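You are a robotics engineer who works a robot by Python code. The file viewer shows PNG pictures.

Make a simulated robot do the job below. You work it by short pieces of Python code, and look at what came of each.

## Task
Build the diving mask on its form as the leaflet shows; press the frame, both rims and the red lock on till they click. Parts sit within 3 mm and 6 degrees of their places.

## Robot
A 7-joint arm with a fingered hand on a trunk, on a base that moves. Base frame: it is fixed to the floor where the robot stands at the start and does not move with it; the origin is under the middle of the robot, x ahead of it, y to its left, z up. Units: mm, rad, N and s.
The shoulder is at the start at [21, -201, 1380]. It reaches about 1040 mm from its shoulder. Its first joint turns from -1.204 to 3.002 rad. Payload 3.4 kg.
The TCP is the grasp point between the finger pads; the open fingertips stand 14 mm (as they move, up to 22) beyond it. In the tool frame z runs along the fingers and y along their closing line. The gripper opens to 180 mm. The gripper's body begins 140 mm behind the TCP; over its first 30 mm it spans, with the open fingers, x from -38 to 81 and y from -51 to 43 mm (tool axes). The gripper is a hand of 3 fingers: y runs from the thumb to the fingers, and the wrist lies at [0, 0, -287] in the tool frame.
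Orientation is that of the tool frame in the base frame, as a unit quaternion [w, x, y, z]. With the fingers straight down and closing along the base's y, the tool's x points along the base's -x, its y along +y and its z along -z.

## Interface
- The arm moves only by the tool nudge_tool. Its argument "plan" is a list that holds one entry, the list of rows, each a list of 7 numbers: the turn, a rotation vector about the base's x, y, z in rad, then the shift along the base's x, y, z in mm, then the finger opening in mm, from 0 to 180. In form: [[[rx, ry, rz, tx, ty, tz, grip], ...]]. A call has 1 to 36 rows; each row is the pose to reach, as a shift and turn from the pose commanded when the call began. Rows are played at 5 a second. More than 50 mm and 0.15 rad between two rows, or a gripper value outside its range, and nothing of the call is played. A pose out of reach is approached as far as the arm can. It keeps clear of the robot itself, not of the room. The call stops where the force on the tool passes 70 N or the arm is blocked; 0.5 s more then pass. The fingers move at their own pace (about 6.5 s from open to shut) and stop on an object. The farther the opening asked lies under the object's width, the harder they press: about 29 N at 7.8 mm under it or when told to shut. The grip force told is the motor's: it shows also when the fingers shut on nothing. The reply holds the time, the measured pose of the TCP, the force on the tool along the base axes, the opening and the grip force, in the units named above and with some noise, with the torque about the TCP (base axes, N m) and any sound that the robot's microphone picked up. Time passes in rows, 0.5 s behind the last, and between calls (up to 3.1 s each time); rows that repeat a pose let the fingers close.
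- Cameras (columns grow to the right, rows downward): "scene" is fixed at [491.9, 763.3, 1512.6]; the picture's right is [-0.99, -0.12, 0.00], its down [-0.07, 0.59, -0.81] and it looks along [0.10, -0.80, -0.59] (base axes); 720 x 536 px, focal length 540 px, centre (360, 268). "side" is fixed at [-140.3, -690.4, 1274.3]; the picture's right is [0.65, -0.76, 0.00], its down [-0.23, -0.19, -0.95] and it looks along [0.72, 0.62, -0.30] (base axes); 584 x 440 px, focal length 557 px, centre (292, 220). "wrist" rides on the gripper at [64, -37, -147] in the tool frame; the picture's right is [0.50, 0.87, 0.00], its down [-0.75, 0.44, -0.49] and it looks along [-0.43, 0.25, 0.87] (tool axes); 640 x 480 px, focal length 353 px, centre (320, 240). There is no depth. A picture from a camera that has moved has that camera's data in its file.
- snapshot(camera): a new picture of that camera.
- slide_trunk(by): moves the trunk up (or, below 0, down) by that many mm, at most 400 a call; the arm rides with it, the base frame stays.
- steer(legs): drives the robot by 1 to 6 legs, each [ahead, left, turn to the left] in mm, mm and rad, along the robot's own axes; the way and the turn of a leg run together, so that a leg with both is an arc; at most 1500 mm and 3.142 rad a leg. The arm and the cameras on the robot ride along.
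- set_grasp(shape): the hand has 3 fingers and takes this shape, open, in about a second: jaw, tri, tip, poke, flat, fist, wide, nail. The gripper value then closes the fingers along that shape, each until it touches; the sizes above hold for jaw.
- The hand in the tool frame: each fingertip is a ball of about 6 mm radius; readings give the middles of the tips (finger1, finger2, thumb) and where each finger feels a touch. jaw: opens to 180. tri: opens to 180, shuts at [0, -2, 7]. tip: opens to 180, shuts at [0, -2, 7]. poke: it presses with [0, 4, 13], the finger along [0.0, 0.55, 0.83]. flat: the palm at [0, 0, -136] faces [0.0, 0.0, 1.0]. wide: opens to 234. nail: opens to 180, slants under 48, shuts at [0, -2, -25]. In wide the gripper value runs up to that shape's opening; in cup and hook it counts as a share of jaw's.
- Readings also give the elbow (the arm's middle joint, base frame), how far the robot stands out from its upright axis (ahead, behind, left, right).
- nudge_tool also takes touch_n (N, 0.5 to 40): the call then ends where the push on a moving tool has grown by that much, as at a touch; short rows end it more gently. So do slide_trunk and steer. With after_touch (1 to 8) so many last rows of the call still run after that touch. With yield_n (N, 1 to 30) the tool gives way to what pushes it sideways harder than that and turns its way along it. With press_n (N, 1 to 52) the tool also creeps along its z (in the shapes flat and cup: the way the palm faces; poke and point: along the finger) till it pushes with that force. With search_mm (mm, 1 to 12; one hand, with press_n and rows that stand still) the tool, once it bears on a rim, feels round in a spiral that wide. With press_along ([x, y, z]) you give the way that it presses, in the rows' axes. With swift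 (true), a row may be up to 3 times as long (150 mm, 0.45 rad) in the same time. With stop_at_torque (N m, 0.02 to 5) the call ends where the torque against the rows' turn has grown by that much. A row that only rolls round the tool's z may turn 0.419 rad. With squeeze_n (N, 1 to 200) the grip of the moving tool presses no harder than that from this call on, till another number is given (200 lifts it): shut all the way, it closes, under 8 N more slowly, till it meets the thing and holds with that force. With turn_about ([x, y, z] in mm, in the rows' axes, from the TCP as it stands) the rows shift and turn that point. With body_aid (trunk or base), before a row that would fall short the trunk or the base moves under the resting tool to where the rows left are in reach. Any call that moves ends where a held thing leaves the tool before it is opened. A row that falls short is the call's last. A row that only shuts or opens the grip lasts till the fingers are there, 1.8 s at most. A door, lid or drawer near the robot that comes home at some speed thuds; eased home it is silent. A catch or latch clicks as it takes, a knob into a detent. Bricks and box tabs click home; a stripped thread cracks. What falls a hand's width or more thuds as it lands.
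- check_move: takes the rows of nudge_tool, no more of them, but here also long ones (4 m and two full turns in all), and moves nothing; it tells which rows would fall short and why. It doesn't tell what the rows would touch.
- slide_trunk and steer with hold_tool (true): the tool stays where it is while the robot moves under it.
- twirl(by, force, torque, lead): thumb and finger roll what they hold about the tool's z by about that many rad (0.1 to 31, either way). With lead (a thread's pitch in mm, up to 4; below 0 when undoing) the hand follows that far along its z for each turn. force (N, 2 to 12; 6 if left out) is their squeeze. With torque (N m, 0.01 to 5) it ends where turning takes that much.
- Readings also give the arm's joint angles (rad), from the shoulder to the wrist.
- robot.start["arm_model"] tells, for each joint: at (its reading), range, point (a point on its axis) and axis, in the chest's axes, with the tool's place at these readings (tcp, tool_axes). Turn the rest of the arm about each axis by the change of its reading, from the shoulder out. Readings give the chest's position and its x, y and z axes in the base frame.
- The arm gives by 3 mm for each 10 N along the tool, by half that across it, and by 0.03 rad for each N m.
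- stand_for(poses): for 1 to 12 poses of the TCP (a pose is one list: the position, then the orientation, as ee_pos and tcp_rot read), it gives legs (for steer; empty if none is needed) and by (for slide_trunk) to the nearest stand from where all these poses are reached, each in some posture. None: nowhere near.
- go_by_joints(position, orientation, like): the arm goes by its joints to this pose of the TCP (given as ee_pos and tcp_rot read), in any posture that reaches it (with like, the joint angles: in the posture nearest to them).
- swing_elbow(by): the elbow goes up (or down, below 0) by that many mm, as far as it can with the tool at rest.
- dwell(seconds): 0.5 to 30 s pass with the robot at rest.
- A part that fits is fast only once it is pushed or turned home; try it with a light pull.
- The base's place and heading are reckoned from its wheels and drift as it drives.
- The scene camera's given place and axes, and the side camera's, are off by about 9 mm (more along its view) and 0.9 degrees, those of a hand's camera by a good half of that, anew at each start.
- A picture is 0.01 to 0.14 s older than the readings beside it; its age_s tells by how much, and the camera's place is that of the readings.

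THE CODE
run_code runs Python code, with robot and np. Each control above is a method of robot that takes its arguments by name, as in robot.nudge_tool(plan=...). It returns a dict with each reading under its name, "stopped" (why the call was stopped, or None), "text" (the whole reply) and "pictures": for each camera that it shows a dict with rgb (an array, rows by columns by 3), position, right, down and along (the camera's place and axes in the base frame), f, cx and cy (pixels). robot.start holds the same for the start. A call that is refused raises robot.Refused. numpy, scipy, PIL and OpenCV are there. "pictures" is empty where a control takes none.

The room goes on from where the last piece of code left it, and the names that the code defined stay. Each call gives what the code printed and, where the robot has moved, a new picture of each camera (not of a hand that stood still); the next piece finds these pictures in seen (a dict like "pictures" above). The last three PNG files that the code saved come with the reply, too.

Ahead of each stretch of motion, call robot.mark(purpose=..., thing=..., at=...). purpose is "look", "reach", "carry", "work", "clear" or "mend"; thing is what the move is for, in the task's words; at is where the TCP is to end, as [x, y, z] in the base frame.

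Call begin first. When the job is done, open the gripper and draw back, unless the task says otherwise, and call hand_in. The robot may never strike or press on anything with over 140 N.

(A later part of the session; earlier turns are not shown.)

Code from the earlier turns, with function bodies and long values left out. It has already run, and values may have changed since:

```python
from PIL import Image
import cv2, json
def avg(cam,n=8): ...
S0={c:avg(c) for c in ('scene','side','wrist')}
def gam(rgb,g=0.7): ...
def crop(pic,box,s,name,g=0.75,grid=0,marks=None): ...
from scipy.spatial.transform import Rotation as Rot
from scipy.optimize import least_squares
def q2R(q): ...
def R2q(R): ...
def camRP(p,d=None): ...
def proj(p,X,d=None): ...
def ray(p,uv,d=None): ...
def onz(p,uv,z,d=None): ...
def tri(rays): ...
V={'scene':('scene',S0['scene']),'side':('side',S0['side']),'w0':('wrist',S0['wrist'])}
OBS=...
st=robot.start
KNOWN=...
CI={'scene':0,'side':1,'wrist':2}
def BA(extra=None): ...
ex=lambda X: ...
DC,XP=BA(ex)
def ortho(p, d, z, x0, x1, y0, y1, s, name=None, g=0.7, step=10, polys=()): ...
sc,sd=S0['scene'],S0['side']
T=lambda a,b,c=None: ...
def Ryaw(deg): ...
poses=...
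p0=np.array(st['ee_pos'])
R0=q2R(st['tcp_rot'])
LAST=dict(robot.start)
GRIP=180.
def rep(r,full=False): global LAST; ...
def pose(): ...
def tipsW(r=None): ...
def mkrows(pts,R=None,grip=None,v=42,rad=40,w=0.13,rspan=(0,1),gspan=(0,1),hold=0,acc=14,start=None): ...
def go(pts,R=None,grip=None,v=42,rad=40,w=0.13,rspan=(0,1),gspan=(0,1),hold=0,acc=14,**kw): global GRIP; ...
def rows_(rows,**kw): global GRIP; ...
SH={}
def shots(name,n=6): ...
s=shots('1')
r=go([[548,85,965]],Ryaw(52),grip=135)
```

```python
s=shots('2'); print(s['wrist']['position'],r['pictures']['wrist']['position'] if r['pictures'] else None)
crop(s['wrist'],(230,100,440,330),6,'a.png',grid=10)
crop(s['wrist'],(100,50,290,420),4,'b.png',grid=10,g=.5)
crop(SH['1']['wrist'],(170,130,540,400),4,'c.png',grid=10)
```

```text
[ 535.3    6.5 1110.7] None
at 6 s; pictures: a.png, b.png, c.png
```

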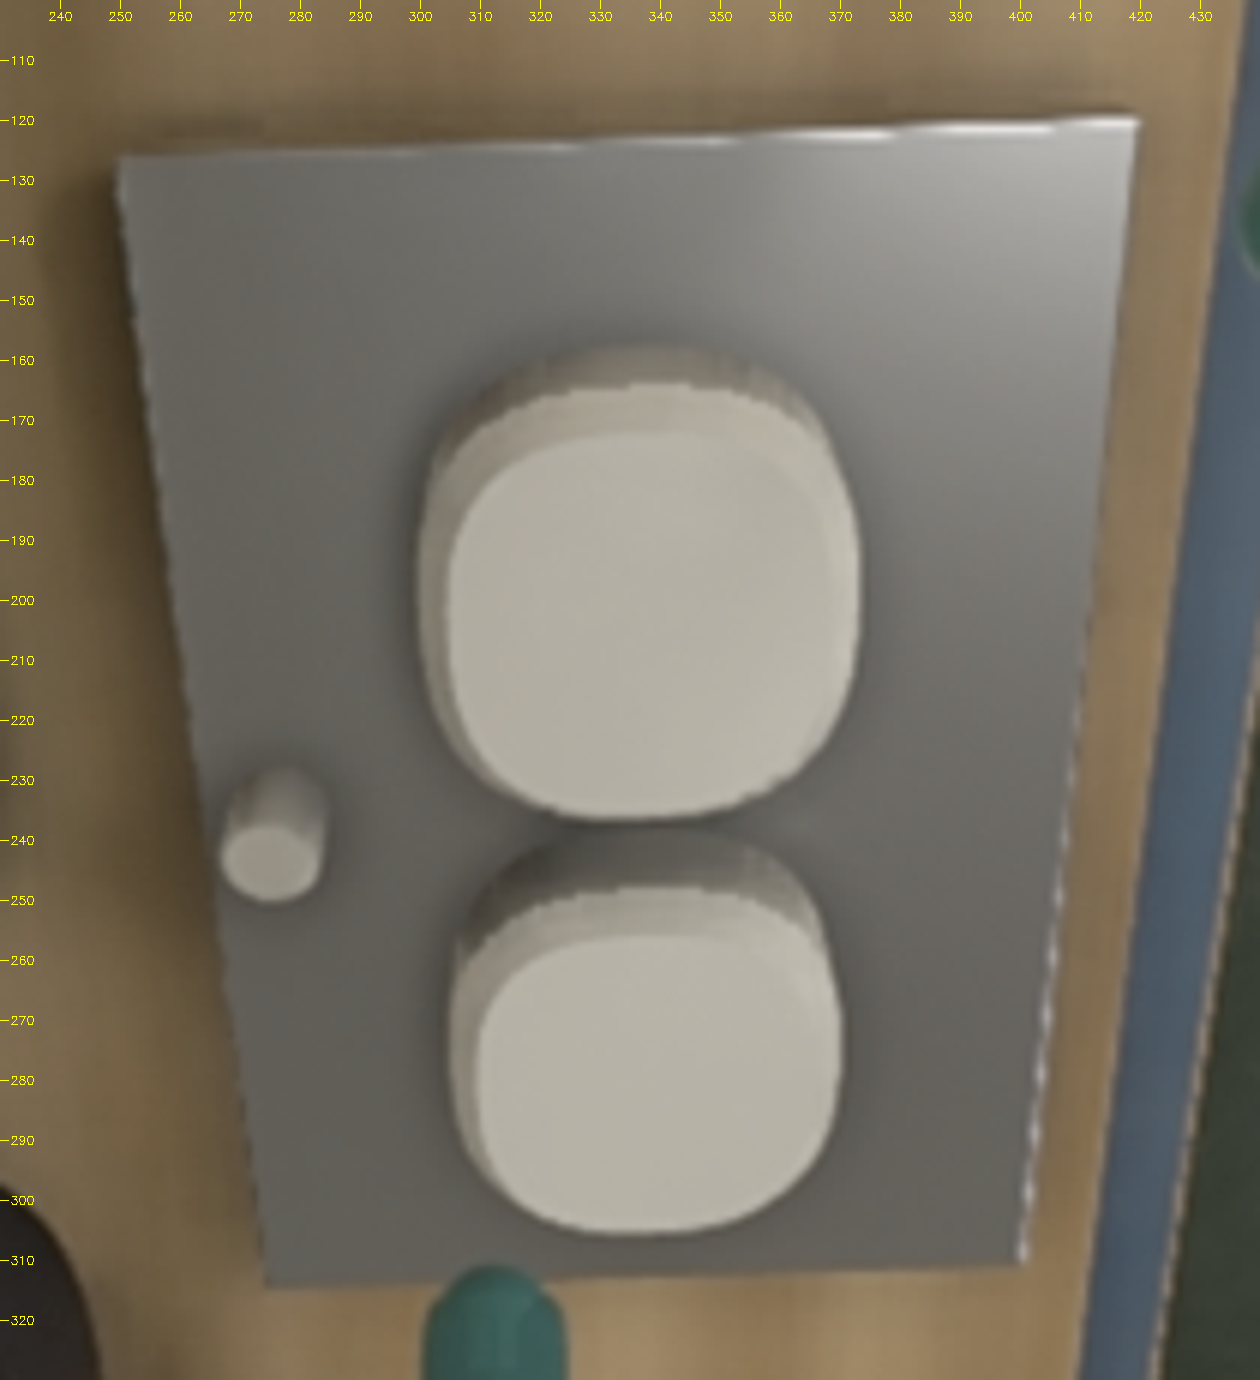

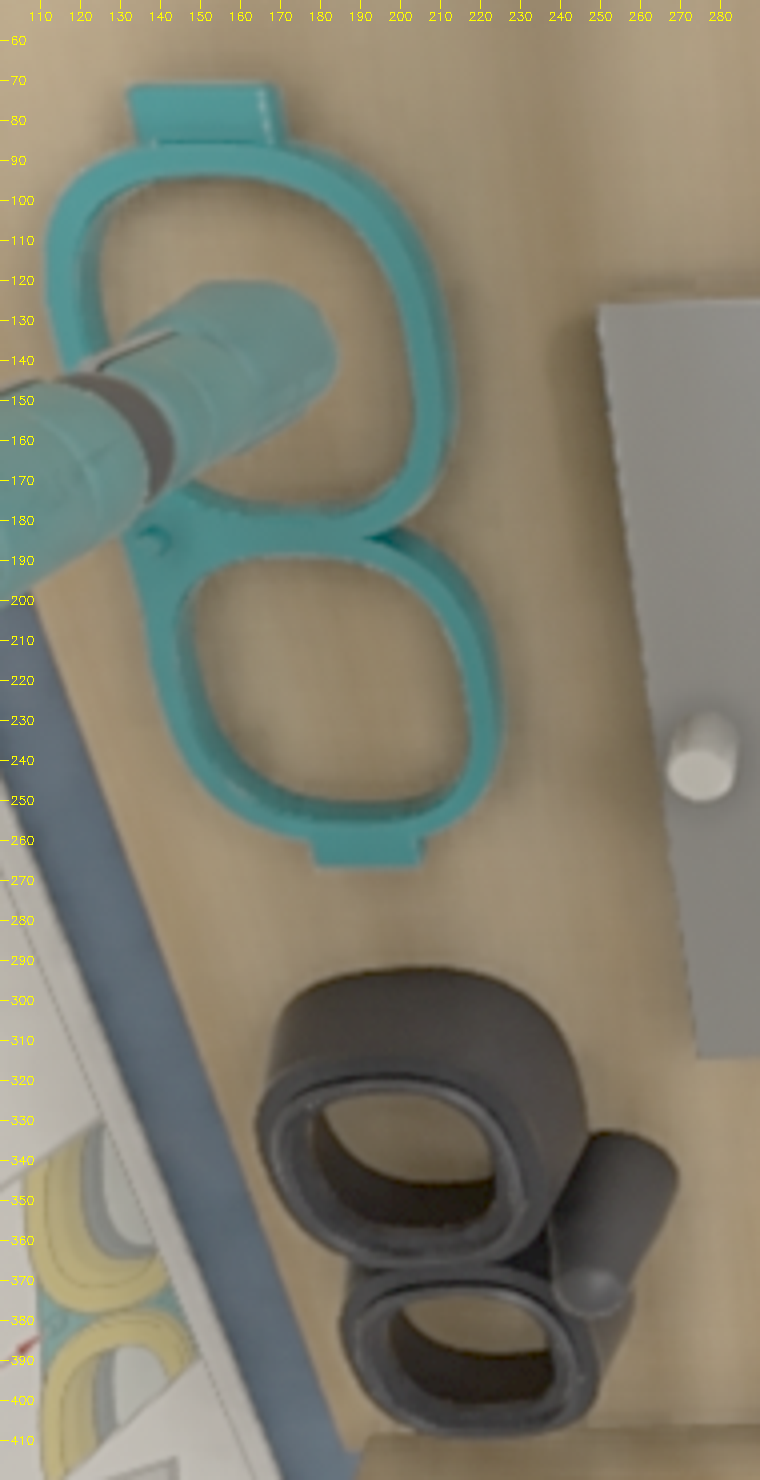

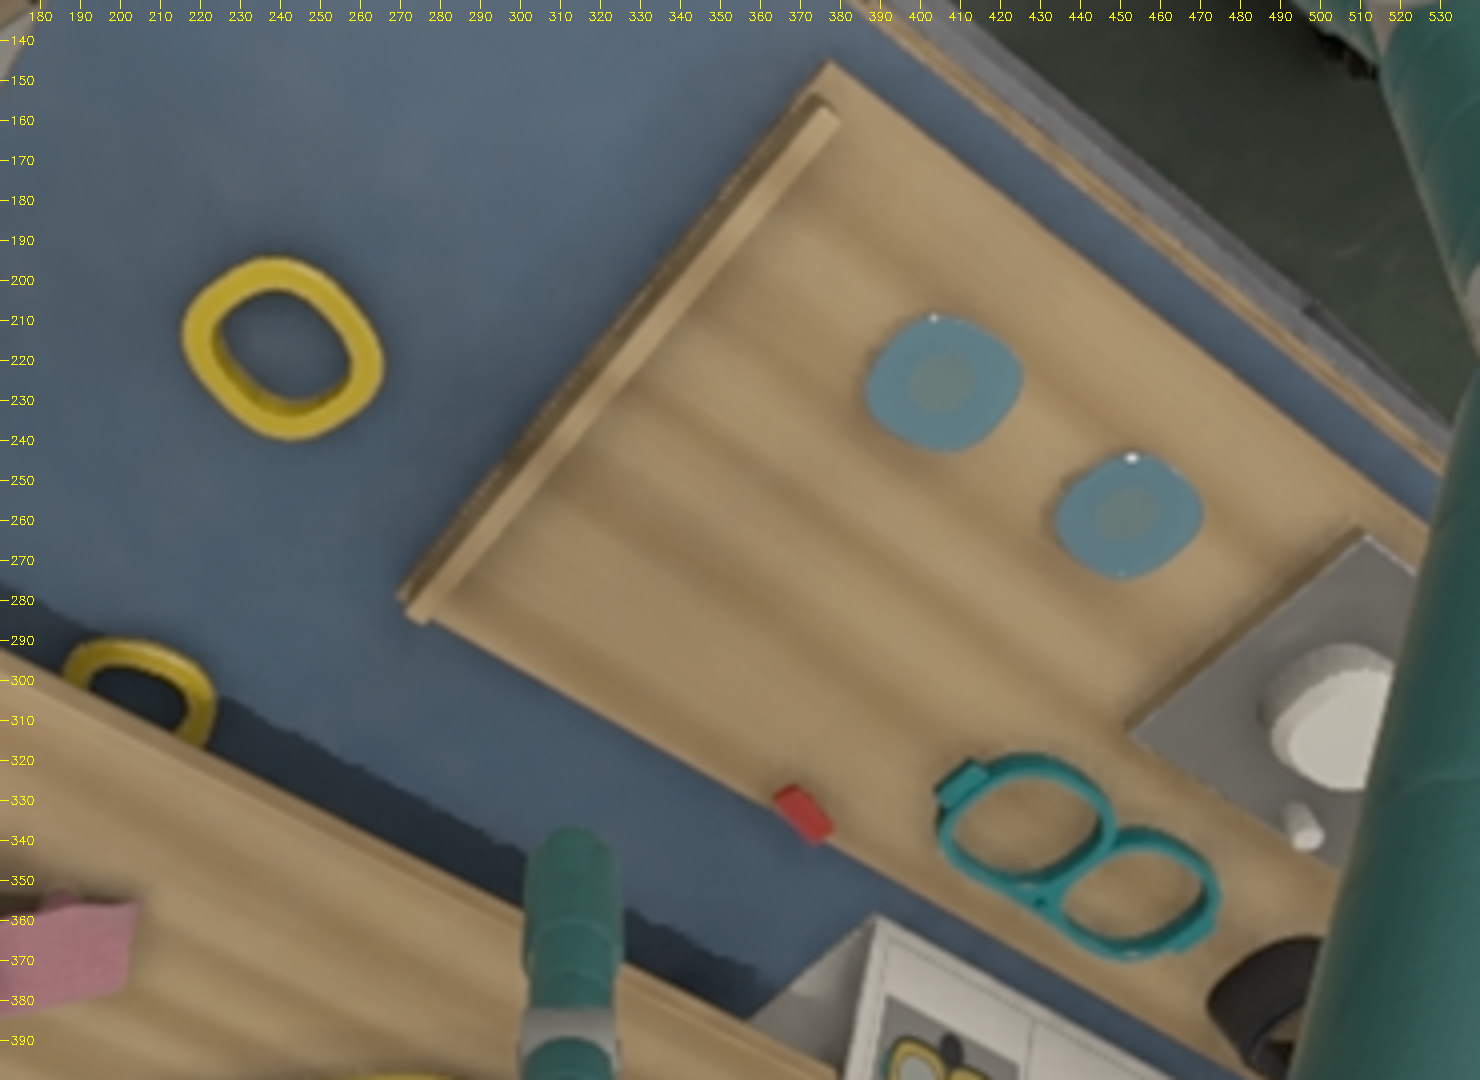

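```python
r=go([[664,289,925]],Ryaw(86),grip=122)
s=shots('3'); print(s['wrist']['position'])
crop(s['wrist'],(150,40,470,320),4,'a.png',grid=10,g=.5)
```

```text
rows 9 stopped None
clock: 7.9 | ee_pos: [665.0, 289.6, 927.8] | tcp_rot: [-0.004, -0.682, 0.732, 0.002] | wrist_force: [-0.3, 0.0, 0.6] | wrist_torque: [-0.01, -0.01, 0.04] | finger_gap: 125.3 | gripper_force: 0.1 | fingertips: [[58.9, 34.0, 8.7], [-58.6, 34.2, 8.1], [0.8, -68.0, 8.1]] | joint angles: [1.222, 0.093, -1.492, 1.26, 1.227, -1.51, -1.901] | joints allow a turn about the tool's z of: [5.411, -1.047]
[ 698.2  223.  1073.1]
at 8 s; pictures: scene, wrist, side, a.png
```

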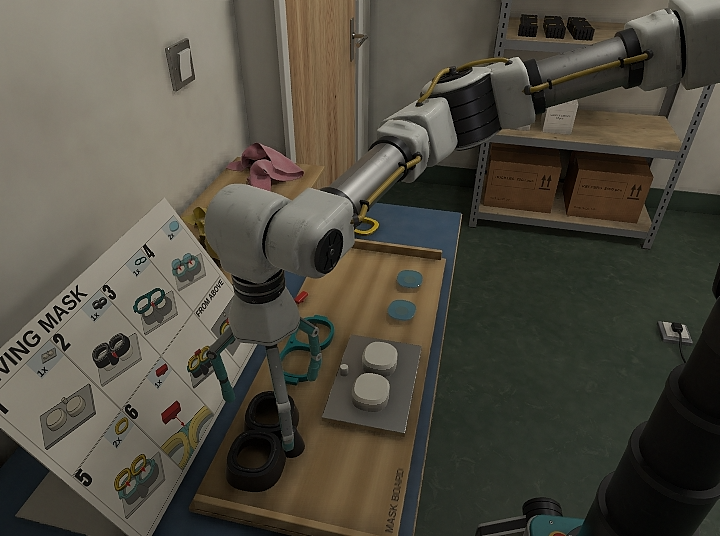

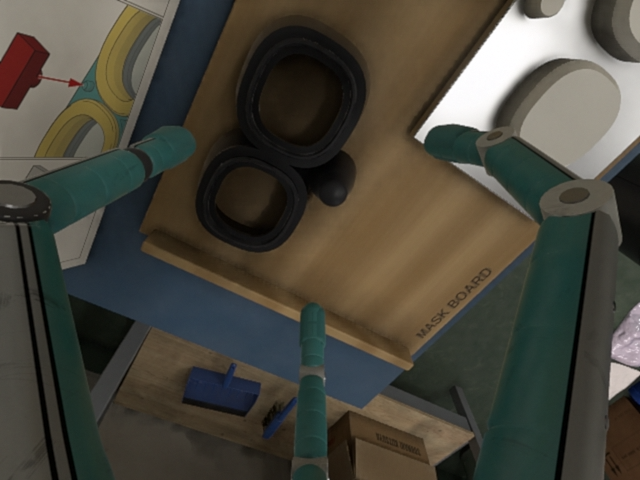

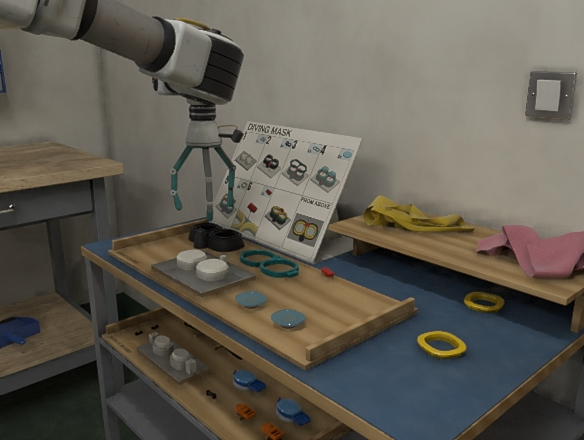

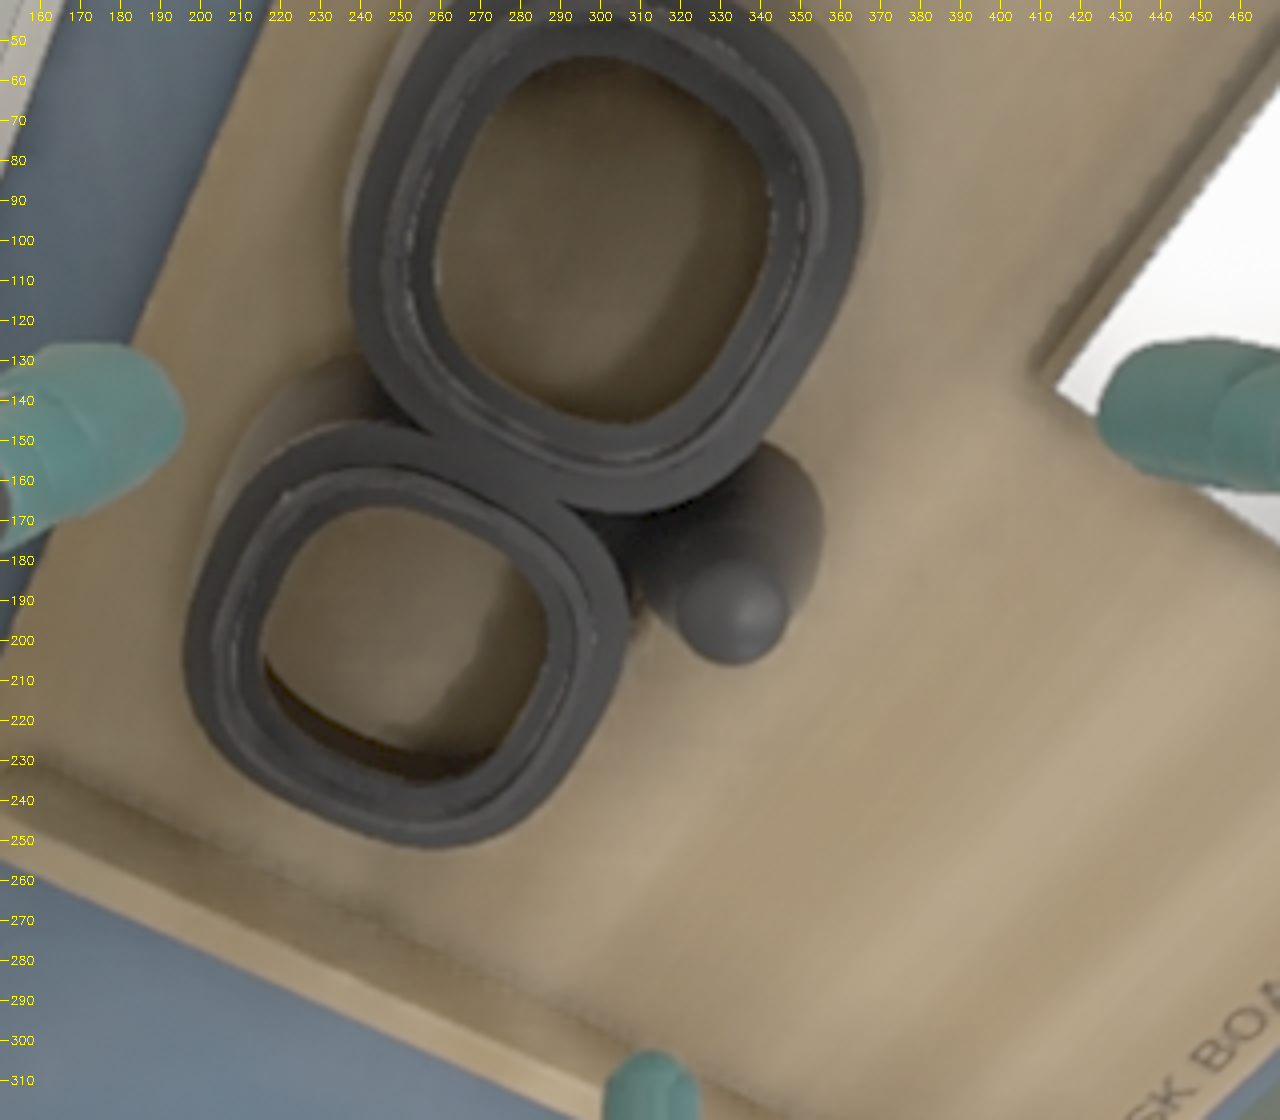

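```python
for i in range(3):
    p=robot.snapshot(camera='wrist')['pictures']['wrist']; print(p['position'].tolist(),p['along'].tolist(),p['right'].tolist())
print(seen['wrist']['position'])
old=SH['3']['wrist']; s=shots('3'); print(np.abs(old['rgb'].astype(int)-s['wrist']['rgb']).mean())
for k in '0123':
    r_=SH[k]['r']; R=q2R(r_['tcp_rot']); Rc,c=camRP(SH[k]['wrist']); print(R.T@(c-r_['ee_pos']),np.round((R.T@Rc).T.ravel(),4).tolist())
def montage(items,name,half=16,s=8,cols=6,g=.6):
    tiles=[]
    for pic,uv,lab in items:
        a=gam(pic['rgb'],g); M=np.array([[1/s,0,uv[0]-half+.5/s-.5],[0,1/s,uv[1]-half+.5/s-.5]])
        t=cv2.warpAffine(a,M,(2*half*s,2*half*s),flags=cv2.INTER_CUBIC|cv2.WARP_INVERSE_MAP)
        cv2.circle(t,(half*s,half*s),1,(255,0,255),-1); cv2.putText(t,lab,(2,12),0,.45,(255,255,0),1); t[-1]=255;t[:,-1]=255; tiles.append(t)
    while len(tiles)%cols: tiles.append(tiles[0]*0)
    Image.fromarray(np.vstack([np.hstack(tiles[i:i+cols]) for i in range(0,len(tiles),cols)])).save(name)
it=[]
for k in '123':
    tp=tipsW(SH[k]['r'])
    for c in ('scene','side'):
        for j in range(3): it.append((SH[k][c],proj(SH[k][c],tp[j],DC[c])[0],f'{k}{c}{j}'))
montage(it,'a.png',half=15)
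crop(s['wrist'],(120,200,440,390),4,'b.png',grid=10,g=.5)
crop(SH['2']['wrist'],(170,330,440,460),5,'c.png',grid=10,g=.5)
```

```text
[698.2, 223.0, 1073.1] [-0.2212, 0.4409, -0.8699] [-0.8986, -0.4388, 0.0062]
[698.2, 223.0, 1073.1] [-0.2212, 0.4409, -0.8699] [-0.8986, -0.4388, 0.0062]
[698.2, 223.0, 1073.1] [-0.2212, 0.4409, -0.8699] [-0.8986, -0.4388, 0.0062]
[ 698.2  223.  1073.1]
1.673154296875
[  63.07  -36.17 -147.7 ] [0.4987, 0.8667, -0.0016, -0.7555, 0.4338, -0.491, -0.4248, 0.2461, 0.8712]
[  63.91  -37.01 -146.4 ] [0.5003, 0.8659, -0.0, -0.754, 0.4357, -0.4916, -0.4256, 0.246, 0.8708]
[  62.61  -36.35 -147.9 ] [0.5005, 0.8657, -0.0014, -0.7544, 0.4354, -0.4912, -0.4246, 0.2469, 0.871]
[  64.54  -36.6  -145.41] [0.5012, 0.8653, 0.0027, -0.7528, 0.4375, -0.4919, -0.4269, 0.2445, 0.8706]
at 8 s; pictures: a.png, b.png, c.png
```

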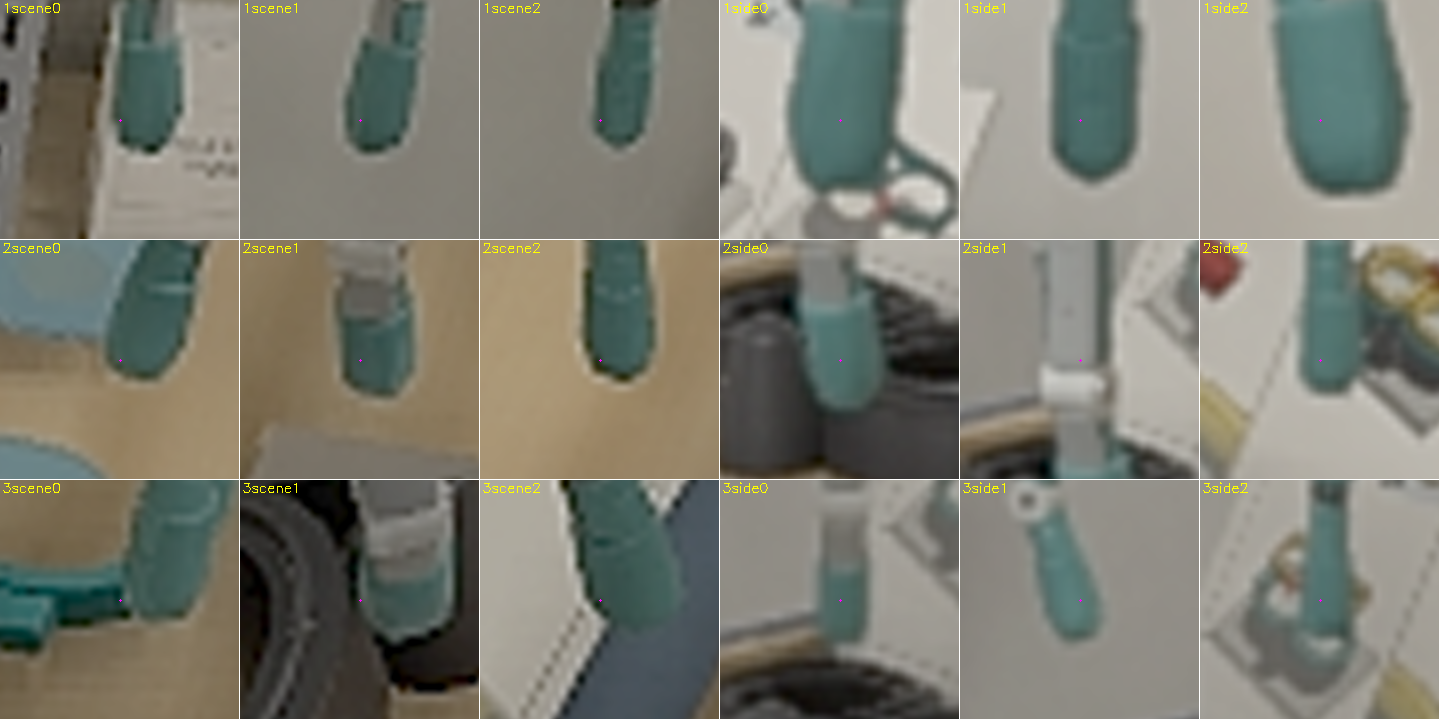

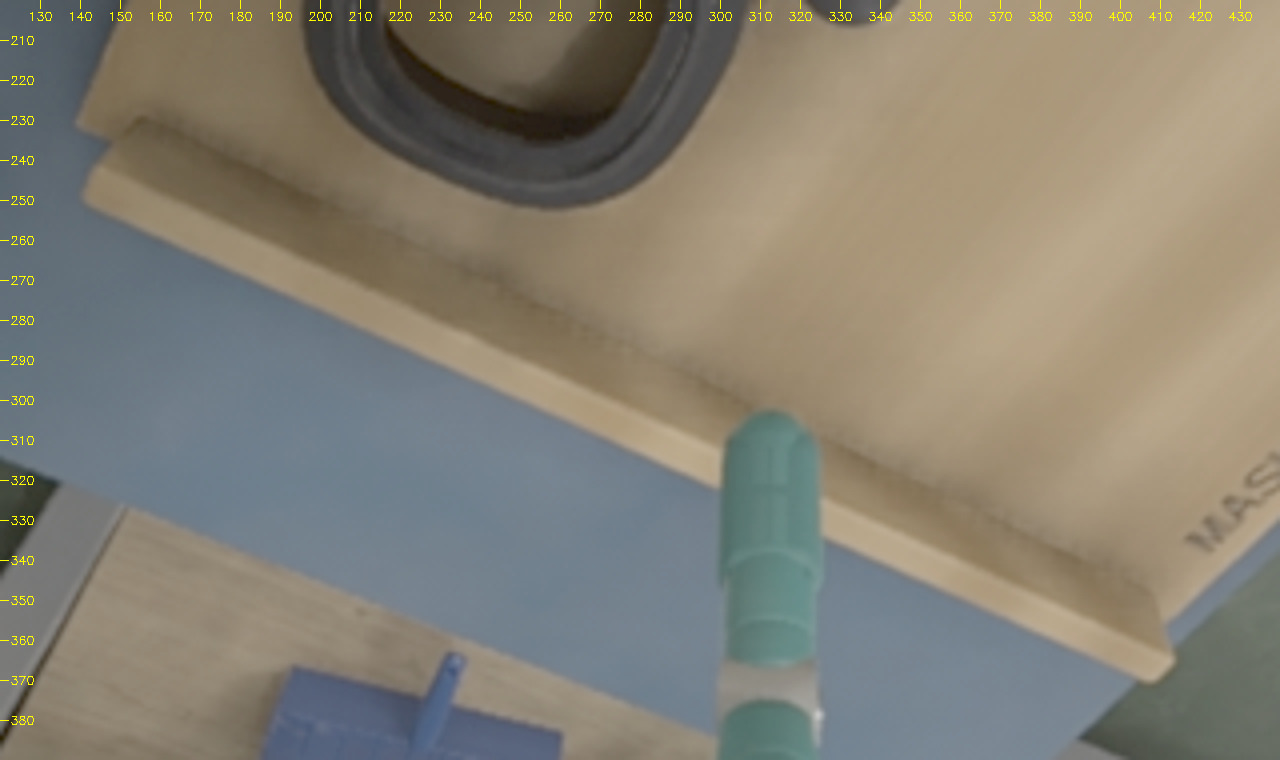

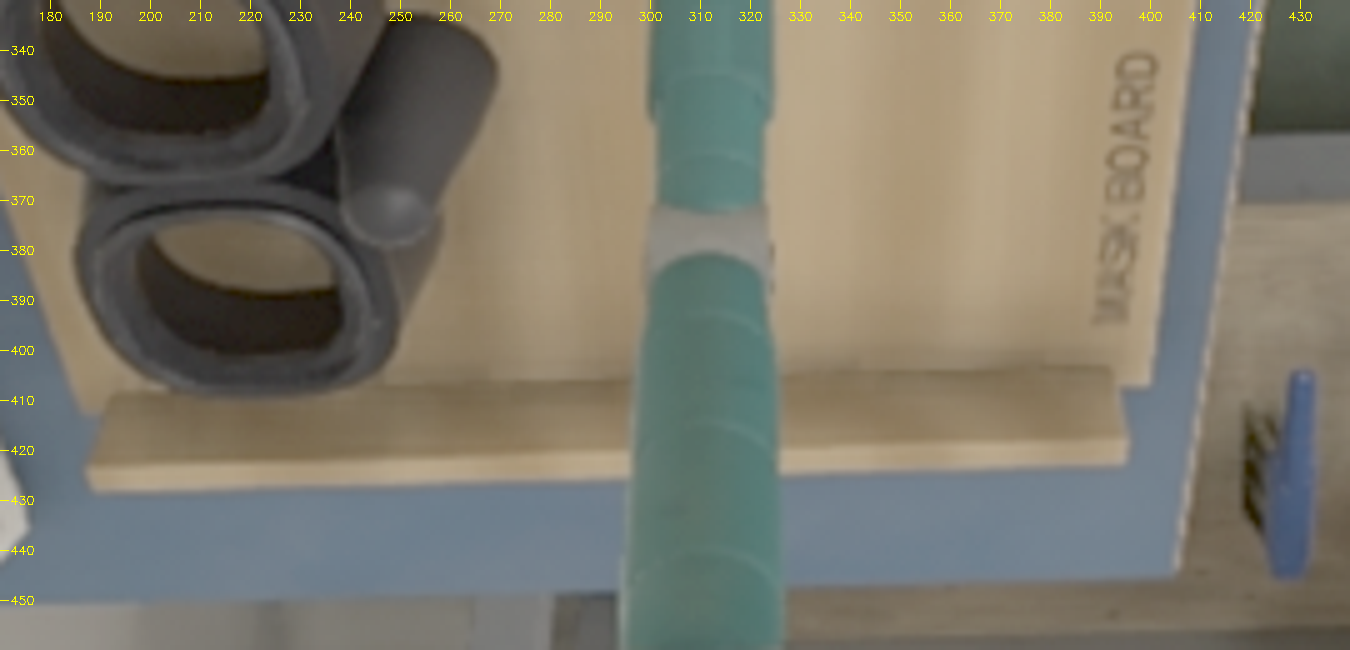

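```python
MP=np.array([63.8,-36.8,-147.0]); MR=np.array([[0.5,0.8660,0],[-0.7541,0.4354,-0.4916],[-0.4257,0.2458,0.8708]]).T
def tcp_from_cam(p):
    Rc,c=camRP(p); R=Rc@MR.T; u,_,vt=np.linalg.svd(R); R=u@vt; return c-R@MP,R
for k in '123': V['w'+k]=('wrist',SH[k]['wrist'])
def add(v,d):
    for n,uv in d.items(): OBS.setdefault(n,{})[v]=uv
add('w1',{'rimA':(240.6,217),'lens1':(406,225.8),'lens2':(452.2,258.7),'lock':(371,333.8),'pA':(452.3,313.3),'pB':(511.5,263.3),'peg':(497,339),'bc1':(377.5,144.8),'rail1':(375.7,156.8),'rail2':(271.2,283.8),'leafBR':(389,358.3),'fhole':(430.3,355.8)})
add('w2',{'pA':(249.3,125.9),'pB':(420,119.4),'pC':(401,310.7),'pD':(274.2,314.7),'peg':(275,243.8),'fhole':(138.7,185),'nose':(247.8,371.5),'rail3':(188.6,428.4),'rail4':(395.3,423),'bc3':(186,413),'bc4':(400.2,407.2)})
add('w3',{'pD':(413.3,137.3),'nose':(333,193),'rail3':(140.3,250.3),'rail4':(408.5,371.5),'bc3':(138.6,231.8)})
add('scene',{'pD':(321.9,417.1),'fhole':(291.7,341.8),'rail3':(193.7,500),'bc3':(188.7,508)})
OBS['nose']['scene']=(290.5,431); OBS['nose']['side']=(200.3,231.8)
OBS.pop('leafTR',None)
off={'1':{'scene':[(28,2),(14,2),(21,0)],'side':[(0,8),(14,10),(28,10)]},'2':{'scene':[(24,-14),(17,0),(18,-12)],'side':[(5,10),None,(8,0)]},'3':{'scene':[(42,-18),(44,-3),(40,-8)],'side':[(2,12),(-4,14),(4,14)]}}
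KN=[]
for k in off:
    tp=tipsW(SH[k]['r']); pc,Rc=tcp_from_cam(SH[k]['wrist']); tq=pc+np.array(SH[k]['r']['fingertips'])@Rc.T
    for c in off[k]:
        for j,o in enumerate(off[k][c]):
            if o is not None: KN.append((c,tq[j],proj(SH[k][c],tp[j],DC[c])[0]+np.array(o)/8,'w'+k))
KN+=[(a,b,c,'w0') for a,b,c in KNOWN]
KW=[]  # (view, point, uv, sigma)
def BA(extra=None):
    names=[n for n in OBS if len(OBS[n])>1]; wv=[v for v in V if V[v][0]=='wrist']
    X0=np.array([tri([ray(V[v][1],uv) for v,uv in OBS[n].items()]) for n in names]); m=18+6*len(wv)
    def unp(x): return x[:18].reshape(3,6),dict(zip(wv,x[18:m].reshape(-1,6))),x[m:].reshape(-1,3)
    def res(x):
        D,E,X=unp(x); r=[]
        for n,Xi in zip(names,X):
            for v,uv in OBS[n].items(): r+=list((proj(V[v][1],Xi,D[CI[V[v][0]]]+E.get(v,0))[0]-uv)/0.5)
        for v,Xk,uv,w in KN:
            Xk=Xk+camRP(V[w][1])[0]@E[w][3:]; r+=list((proj(V[v][1],Xk,D[CI[v]])[0]-uv)/1.0)
        for v,Xk,uv,sg in KW: r+=list((proj(V[v][1],Xk,D[2])[0]-uv)/sg)
        for i,k in enumerate((1,1,.55)): r+=list(D[i,:3]/(0.012*k))+list(D[i,3:]/(np.array([7,7,12])*k))
        for w in wv: r+=list(E[w]/(np.array([.004]*3+[4]*3) if w=='w0' else np.array([.003]*3+[1.5]*3) if w=='w1' else np.array([.0015]*3+[.5]*3)))
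        if extra: r+=extra(dict(zip(names,X)))
        return np.array(r)
    s=least_squares(res,np.r_[np.zeros(m),X0.ravel()],x_scale='jac',loss='soft_l1')
    D,E,X=unp(s.x); print('cost',s.cost,len(s.fun)); print(np.c_[np.degrees(D[:,:3]),D[:,3:]])
    for w in wv: print(w,np.degrees(E[w][:3]),E[w][3:])
    return {c:D[i] for c,i in CI.items()},E,dict(zip(names,X))
ex=lambda X:[(X[a][2]-X[b][2])/0.3 for a,b in (('pA','pB'),('pB','pC'),('pC','pD'),('lens1','lens2'),('rail1','rail2'),('rail2','rail3'),('rail3','rail4'),('bc1','bc3'),('bc3','bc4'),('post1','post2'))]
DC,EE,XP=BA(ex)
for n in XP: print(n,XP[n])
it=[]
for k in '13':
    pc,Rc=tcp_from_cam(SH[k]['wrist']); tq=pc+np.array(SH[k]['r']['fingertips'])@Rc.T
    for j in range(3): it.append((SH[k]['wrist'],proj(SH[k]['wrist'],tq[j],DC['wrist'])[0],f'{k} {j}'))
montage(it,'a.png',half=30,s=6,cols=3)
```

```text
Traceback (most recent call last):
  File "code13", line 43, in <module>
    DC,EE,XP=BA(ex)
             ~~^^^^
  File "code13", line 38, in BA
    s=least_squares(res,np.r_[np.zeros(m),X0.ravel()],x_scale='jac',loss='soft_l1')
  File "code13", line 36, in res
    if extra: r+=extra(dict(zip(names,X)))
                 ~~~~~^^^^^^^^^^^^^^^^^^^^
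  File "code13", line 42, in <lambda>
    ex=lambda X:[(X[a][2]-X[b][2])/0.3 for a,b in (('pA','pB'),('pB','pC'),('pC','pD'),('lens1','lens2'),('rail1','rail2'),('rail2','rail3'),('rail3','rail4'),('bc1','bc3'),('bc3','bc4'),('post1','post2'))]
                          ~^^^
KeyError: 'bc4'
at 8 s; pictures: none, as the robot has not moved
```

```python
ex=lambda X:[(X[a][2]-X[b][2])/0.3 for a,b in (('pA','pB'),('pB','pC'),('pC','pD'),('lens1','lens2'),('rail1','rail2'),('rail2','rail3'),('rail3','rail4'),('bc1','bc3'),('post1','post2'))]
DC,EE,XP=BA(ex)
for n in XP: print(n,XP[n])
it=[]
for k in '13':
    pc,Rc=tcp_from_cam(SH[k]['wrist']); tq=pc+np.array(SH[k]['r']['fingertips'])@Rc.T
    for j in range(3): it.append((SH[k]['wrist'],proj(SH[k]['wrist'],tq[j],DC['wrist'])[0],f'{k} {j}'))
montage(it,'a.png',half=30,s=6,cols=3)
```

```text
cost 19.339786750841185 231
[[-0.18  0.61 -0.17 -4.03 -6.63 -4.32]
 [ 0.28 -0.76 -0.12  0.23 -1.93 11.13]
 [-0.51  0.04  0.2   4.96  0.46 -5.93]]
w0 [-0.06  0.    0.  ] [3.08 3.53 3.46]
w1 [-0.13  0.04  0.12] [ 0.64 -0.4   0.38]
w2 [ 0.01 -0.04 -0.01] [-0.39 -0.07 -0.01]
w3 [ 0.01  0.03 -0.01] [0.34 0.16 0.01]
rimA [ 611.82 -339.13  828.01]
lens1 [ 492.55 -119.9   843.77]
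lens2 [503.27 -20.8  843.77]
lock [703.   -38.82 840.7 ]
pA [590.99  55.54 841.78]
pB [463.15  69.17 841.8 ]
pC [482.97 255.83 841.81]
peg [589.41 150.36 858.55]
rail1 [ 427.4  -221.3   851.55]
bc1 [ 416.37 -221.72  830.09]
rail2 [ 684.35 -248.43  851.58]
post1 [533.17 117.81 864.04]
post2 [540.87 191.66 864.09]
nose [647.09 292.67 867.39]
leafBR [753.99  40.77 822.94]
fhole [692.33  88.58 842.49]
pD [611.28 242.96 841.8 ]
rail3 [753.31 402.46 851.57]
rail4 [496.38 429.43 851.59]
bc3 [763.82 402.72 830.05]
at 8 s; pictures: a.png
```

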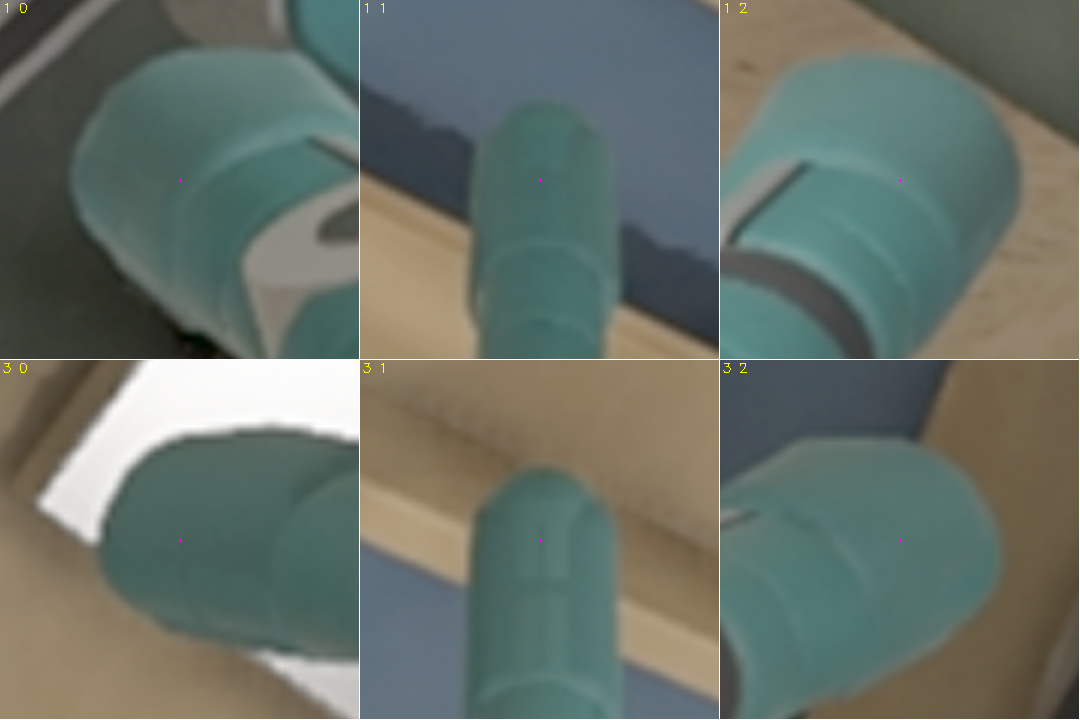

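```python
from scipy.ndimage import map_coordinates, gaussian_filter
pc,Rc=tcp_from_cam(SH['3']['wrist'])
for k,o in (('1',[(1,0),(0.8,0),(0,0)]),('3',[(1.5,0),(0.7,0),(0.5,0)])):
    pc,Rc=tcp_from_cam(SH[k]['wrist']); tq=pc+np.array(SH[k]['r']['fingertips'])@Rc.T
    for j in range(3): KW.append(('w'+k,tq[j],proj(SH[k]['wrist'],tq[j],DC['wrist'])[0]+o[j],np.array([.7,2]) if j==1 else np.array([2,2])))
DC,EE,XP=BA(ex)
def view(k,c='wrist'): return (SH[k][c],DC[c]+(EE.get('w'+k,0) if c=='wrist' else 0))
def se(a,b,n,N=72,t=None):
    t=np.linspace(0,2*np.pi,N,endpoint=False) if t is None else t
    r=((np.abs(np.cos(t))/b)**n+(np.abs(np.sin(t))/a)**n)**(-1/n); return np.c_[r*np.cos(t),r*np.sin(t)]
def place(xy,z,P_):
    X=np.c_[xy,np.full(len(xy),z)]; R=Rot.from_euler('zyx',[P_['th'],P_.get('ry',0),P_.get('rx',0)],degrees=True).as_matrix()
    return X@R.T+[P_['x'],P_['y'],P_['z']]
def edges(pic,uv,nr,R=3,pol=0):
    if '_g' not in pic: pic['_g']=gaussian_filter((pic['rgb']/255.)**0.6*255,(0.6,0.6,0))
    ts=np.arange(-R-.5,R+.51,.25); Q=uv[:,None,:]+ts[None,:,None]*nr[:,None,:]-.5
    I=np.stack([map_coordinates(pic['_g'][...,c],[Q[...,1],Q[...,0]],order=1,mode='nearest') for c in range(3)],-1)
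    dI=I[:,4:]-I[:,:-4]; t=ts[2:-2]
    G=np.linalg.norm(dI,axis=2) if np.isscalar(pol) and pol==0 else np.maximum(0,dI@(np.ones(3)*pol/np.linalg.norm(np.ones(3)*pol)))
    i=G.argmax(1); g=G.max(1); Wt=np.maximum(0,G-0.6*g[:,None])*(np.abs(t[None]-t[i][:,None])<1.3)
    o=(Wt*t).sum(1)/(Wt.sum(1)+1e-9); H,W=pic['rgb'].shape[:2]
    ok=(i>0)&(i<len(t)-1)&(uv[:,0]>2)&(uv[:,1]>2)&(uv[:,0]<W-2)&(uv[:,1]<H-2)
    return uv+o[:,None]*nr,g*ok
def efit(model,P0,free,use,Rs=(4,3,2,2),gmin=5,verbose=True):
    # model(P)-> {name: Nx3 closed curve}; use: list of (view,(curve name),pol,mask function or None)
    P_=dict(P0)
    for R in Rs:
        M=model(P_); C=[]
        for (pic,d),cn,pol,mk in use:
            uv=proj(pic,M[cn],d); tg=np.roll(uv,-1,0)-np.roll(uv,1,0); nr=np.c_[tg[:,1],-tg[:,0]]; nr/=np.linalg.norm(nr,axis=1)[:,None]
            if ((uv-uv.mean(0))*nr).sum()<0: nr=-nr
            e,g=edges(pic,uv,nr,R,pol); ok=g>gmin
            if mk is not None: ok&=mk(np.arange(len(uv))*360/len(uv),uv)
            C.append((pic,d,cn,ok,e[ok],nr[ok]))
        def res(x):
            M=model({**P_,**dict(zip(free,x))}); return np.concatenate([((proj(pic,M[cn][ok],d)-e)*nr).sum(1) for pic,d,cn,ok,e,nr in C])
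        s=least_squares(res,[P_[f] for f in free],loss='cauchy',f_scale=0.4,x_scale='jac'); P_.update(zip(free,s.x))
    if verbose: print({k:round(float(v),2) for k,v in P_.items()},'n',len(s.fun),'med',round(float(np.median(np.abs(s.fun))),2))
    return P_
def arc(a,b): return lambda t,uv: ((t-a)%360)<=((b-a)%360)
def overlay(v,curves,name,s=4,g=.55,pad=15):
    uv=np.vstack([proj(v[0],c,v[1]) for c in (curves.values() if isinstance(curves,dict) else curves)]); H,W=v[0]['rgb'].shape[:2]
    box=(max(0,int(uv[:,0].min())-pad),max(0,int(uv[:,1].min())-pad),min(W,int(uv[:,0].max())+pad),min(H,int(uv[:,1].max())+pad))
    crop(v[0],box,s,name,g=g,grid=10,marks=uv)
def m_form(P_):
    o={}
    for s_,sg in (('R',-1),('L',1)):
        o['top'+s_]=place(se(P_['a'],P_['b'],P_['n'])+[0,sg*P_['h']],0,P_); o['sh'+s_]=place(se(P_['a']+P_['da'],P_['b']+P_['da'],P_['n'])+[0,sg*P_['h']],-P_['dz'],P_)
    return o
w2,w3,vs,vd=view('2'),view('3'),view('0','scene'),view('0','side')
FORM=dict(x=537,y=154.7,z=864,th=-6,h=37,a=27.5,b=25,n=2.6,da=3,dz=5)
use=[(v,'top'+s_,-1,None) for v in (w2,vs) for s_ in 'RL']+[(w2,'sh'+s_,-1,arc(190,350)) for s_ in 'RL']+[(vs,'sh'+s_,-1,arc(20,170)) for s_ in 'RL']+[(vd,'top'+s_,-1,arc(-30,60)) for s_ in 'RL']
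FORM=efit(m_form,FORM,list(FORM),use,Rs=(3,2,2))
overlay(w2,m_form(FORM),'a.png',6)
def m_skirt(P_):
    o={}
    for s_,sg in (('R',-1),('L',1)):
        c=[0,sg*P_['h']]
        o['hole'+s_]=place(se(P_['a'],P_['b'],P_['n'])+c,P_['zh'],P_); o['out'+s_]=place(se(P_['a']+P_['do'],P_['b']+P_['do'],P_['n'])+c,0,P_)
        o['lip'+s_]=place(se(P_['a']+P_['dl'],P_['b']+P_['dl'],P_['n'])+c,P_['zl'],P_); o['bot'+s_]=place(se(P_['a']+P_['db'],P_['b']+P_['db'],P_['n'])+c,P_['zb'],P_)
    return o
SK=dict(x=688,y=293,z=858,th=-3.5,h=37,a=24.5,b=22,n=2.6,zh=0,do=13,dl=7,zl=3,db=17,zb=-28)
use=[(w3,'hole'+s_,np.array([-1,0,1]),None) for s_ in 'RL']+[(w2,'hole'+s_,np.array([-1,-.5,.3]),arc(200,340)) for s_ in 'RL']+[(vs,'hole'+s_,-1,arc(20,160)) for s_ in 'RL']+[(w3,'outL',1,arc(30,200)),(w2,'outL',1,arc(10,150)),(w2,'outR',1,arc(10,50)),(vs,'outR',1,arc(240,350)),(vs,'outL',1,arc(320,355)),(w2,'botR',1,arc(200,330)),(vs,'botL',1,arc(50,180)),(vd,'botR',1,arc(180,300))]
SK=efit(m_skirt,SK,['x','y','z','th','h','a','b','n','do','db','zb','zh'],use)
overlay(w3,m_skirt(SK),'b.png',5,g=.45); overlay(w2,m_skirt(SK),'c.png',8,g=.45)
```

```text
cost 19.59474071582763 243
[[-0.16  0.6  -0.15 -4.12 -6.29 -4.31]
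 [ 0.29 -0.75 -0.12  0.1  -1.77 11.17]
 [-0.53  0.06  0.23  4.49  0.37 -5.74]]
w0 [-0.05  0.01 -0.  ] [3.14 3.48 3.54]
w1 [-0.13  0.05  0.11] [ 0.7  -0.42  0.45]
w2 [ 0.   -0.03 -0.01] [-0.35 -0.04 -0.  ]
w3 [ 0.02  0.04 -0.  ] [ 0.34  0.11 -0.01]
{'x': 537.27, 'y': 156.29, 'z': 865.69, 'th': -6.12, 'h': 36.72, 'a': 27.13, 'b': 25.07, 'n': 2.61, 'da': 4.04, 'dz': 6.26} n 395 med 0.15
code15:11: RuntimeWarning: invalid value encountered in power
  r=((np.abs(np.cos(t))/b)**n+(np.abs(np.sin(t))/a)**n)**(-1/n); return np.c_[r*np.cos(t),r*np.sin(t)]
{'x': 690.1, 'y': 290.24, 'z': 857.49, 'th': -3.18, 'h': 37.04, 'a': 30.75, 'b': 28.77, 'n': 2.62, 'zh': 2.42, 'do': 6.54, 'dl': 7.0, 'zl': 3.0, 'db': 12.22, 'zb': -25.95} n 285 med 0.16
at 8 s; pictures: a.png, b.png, c.png
```

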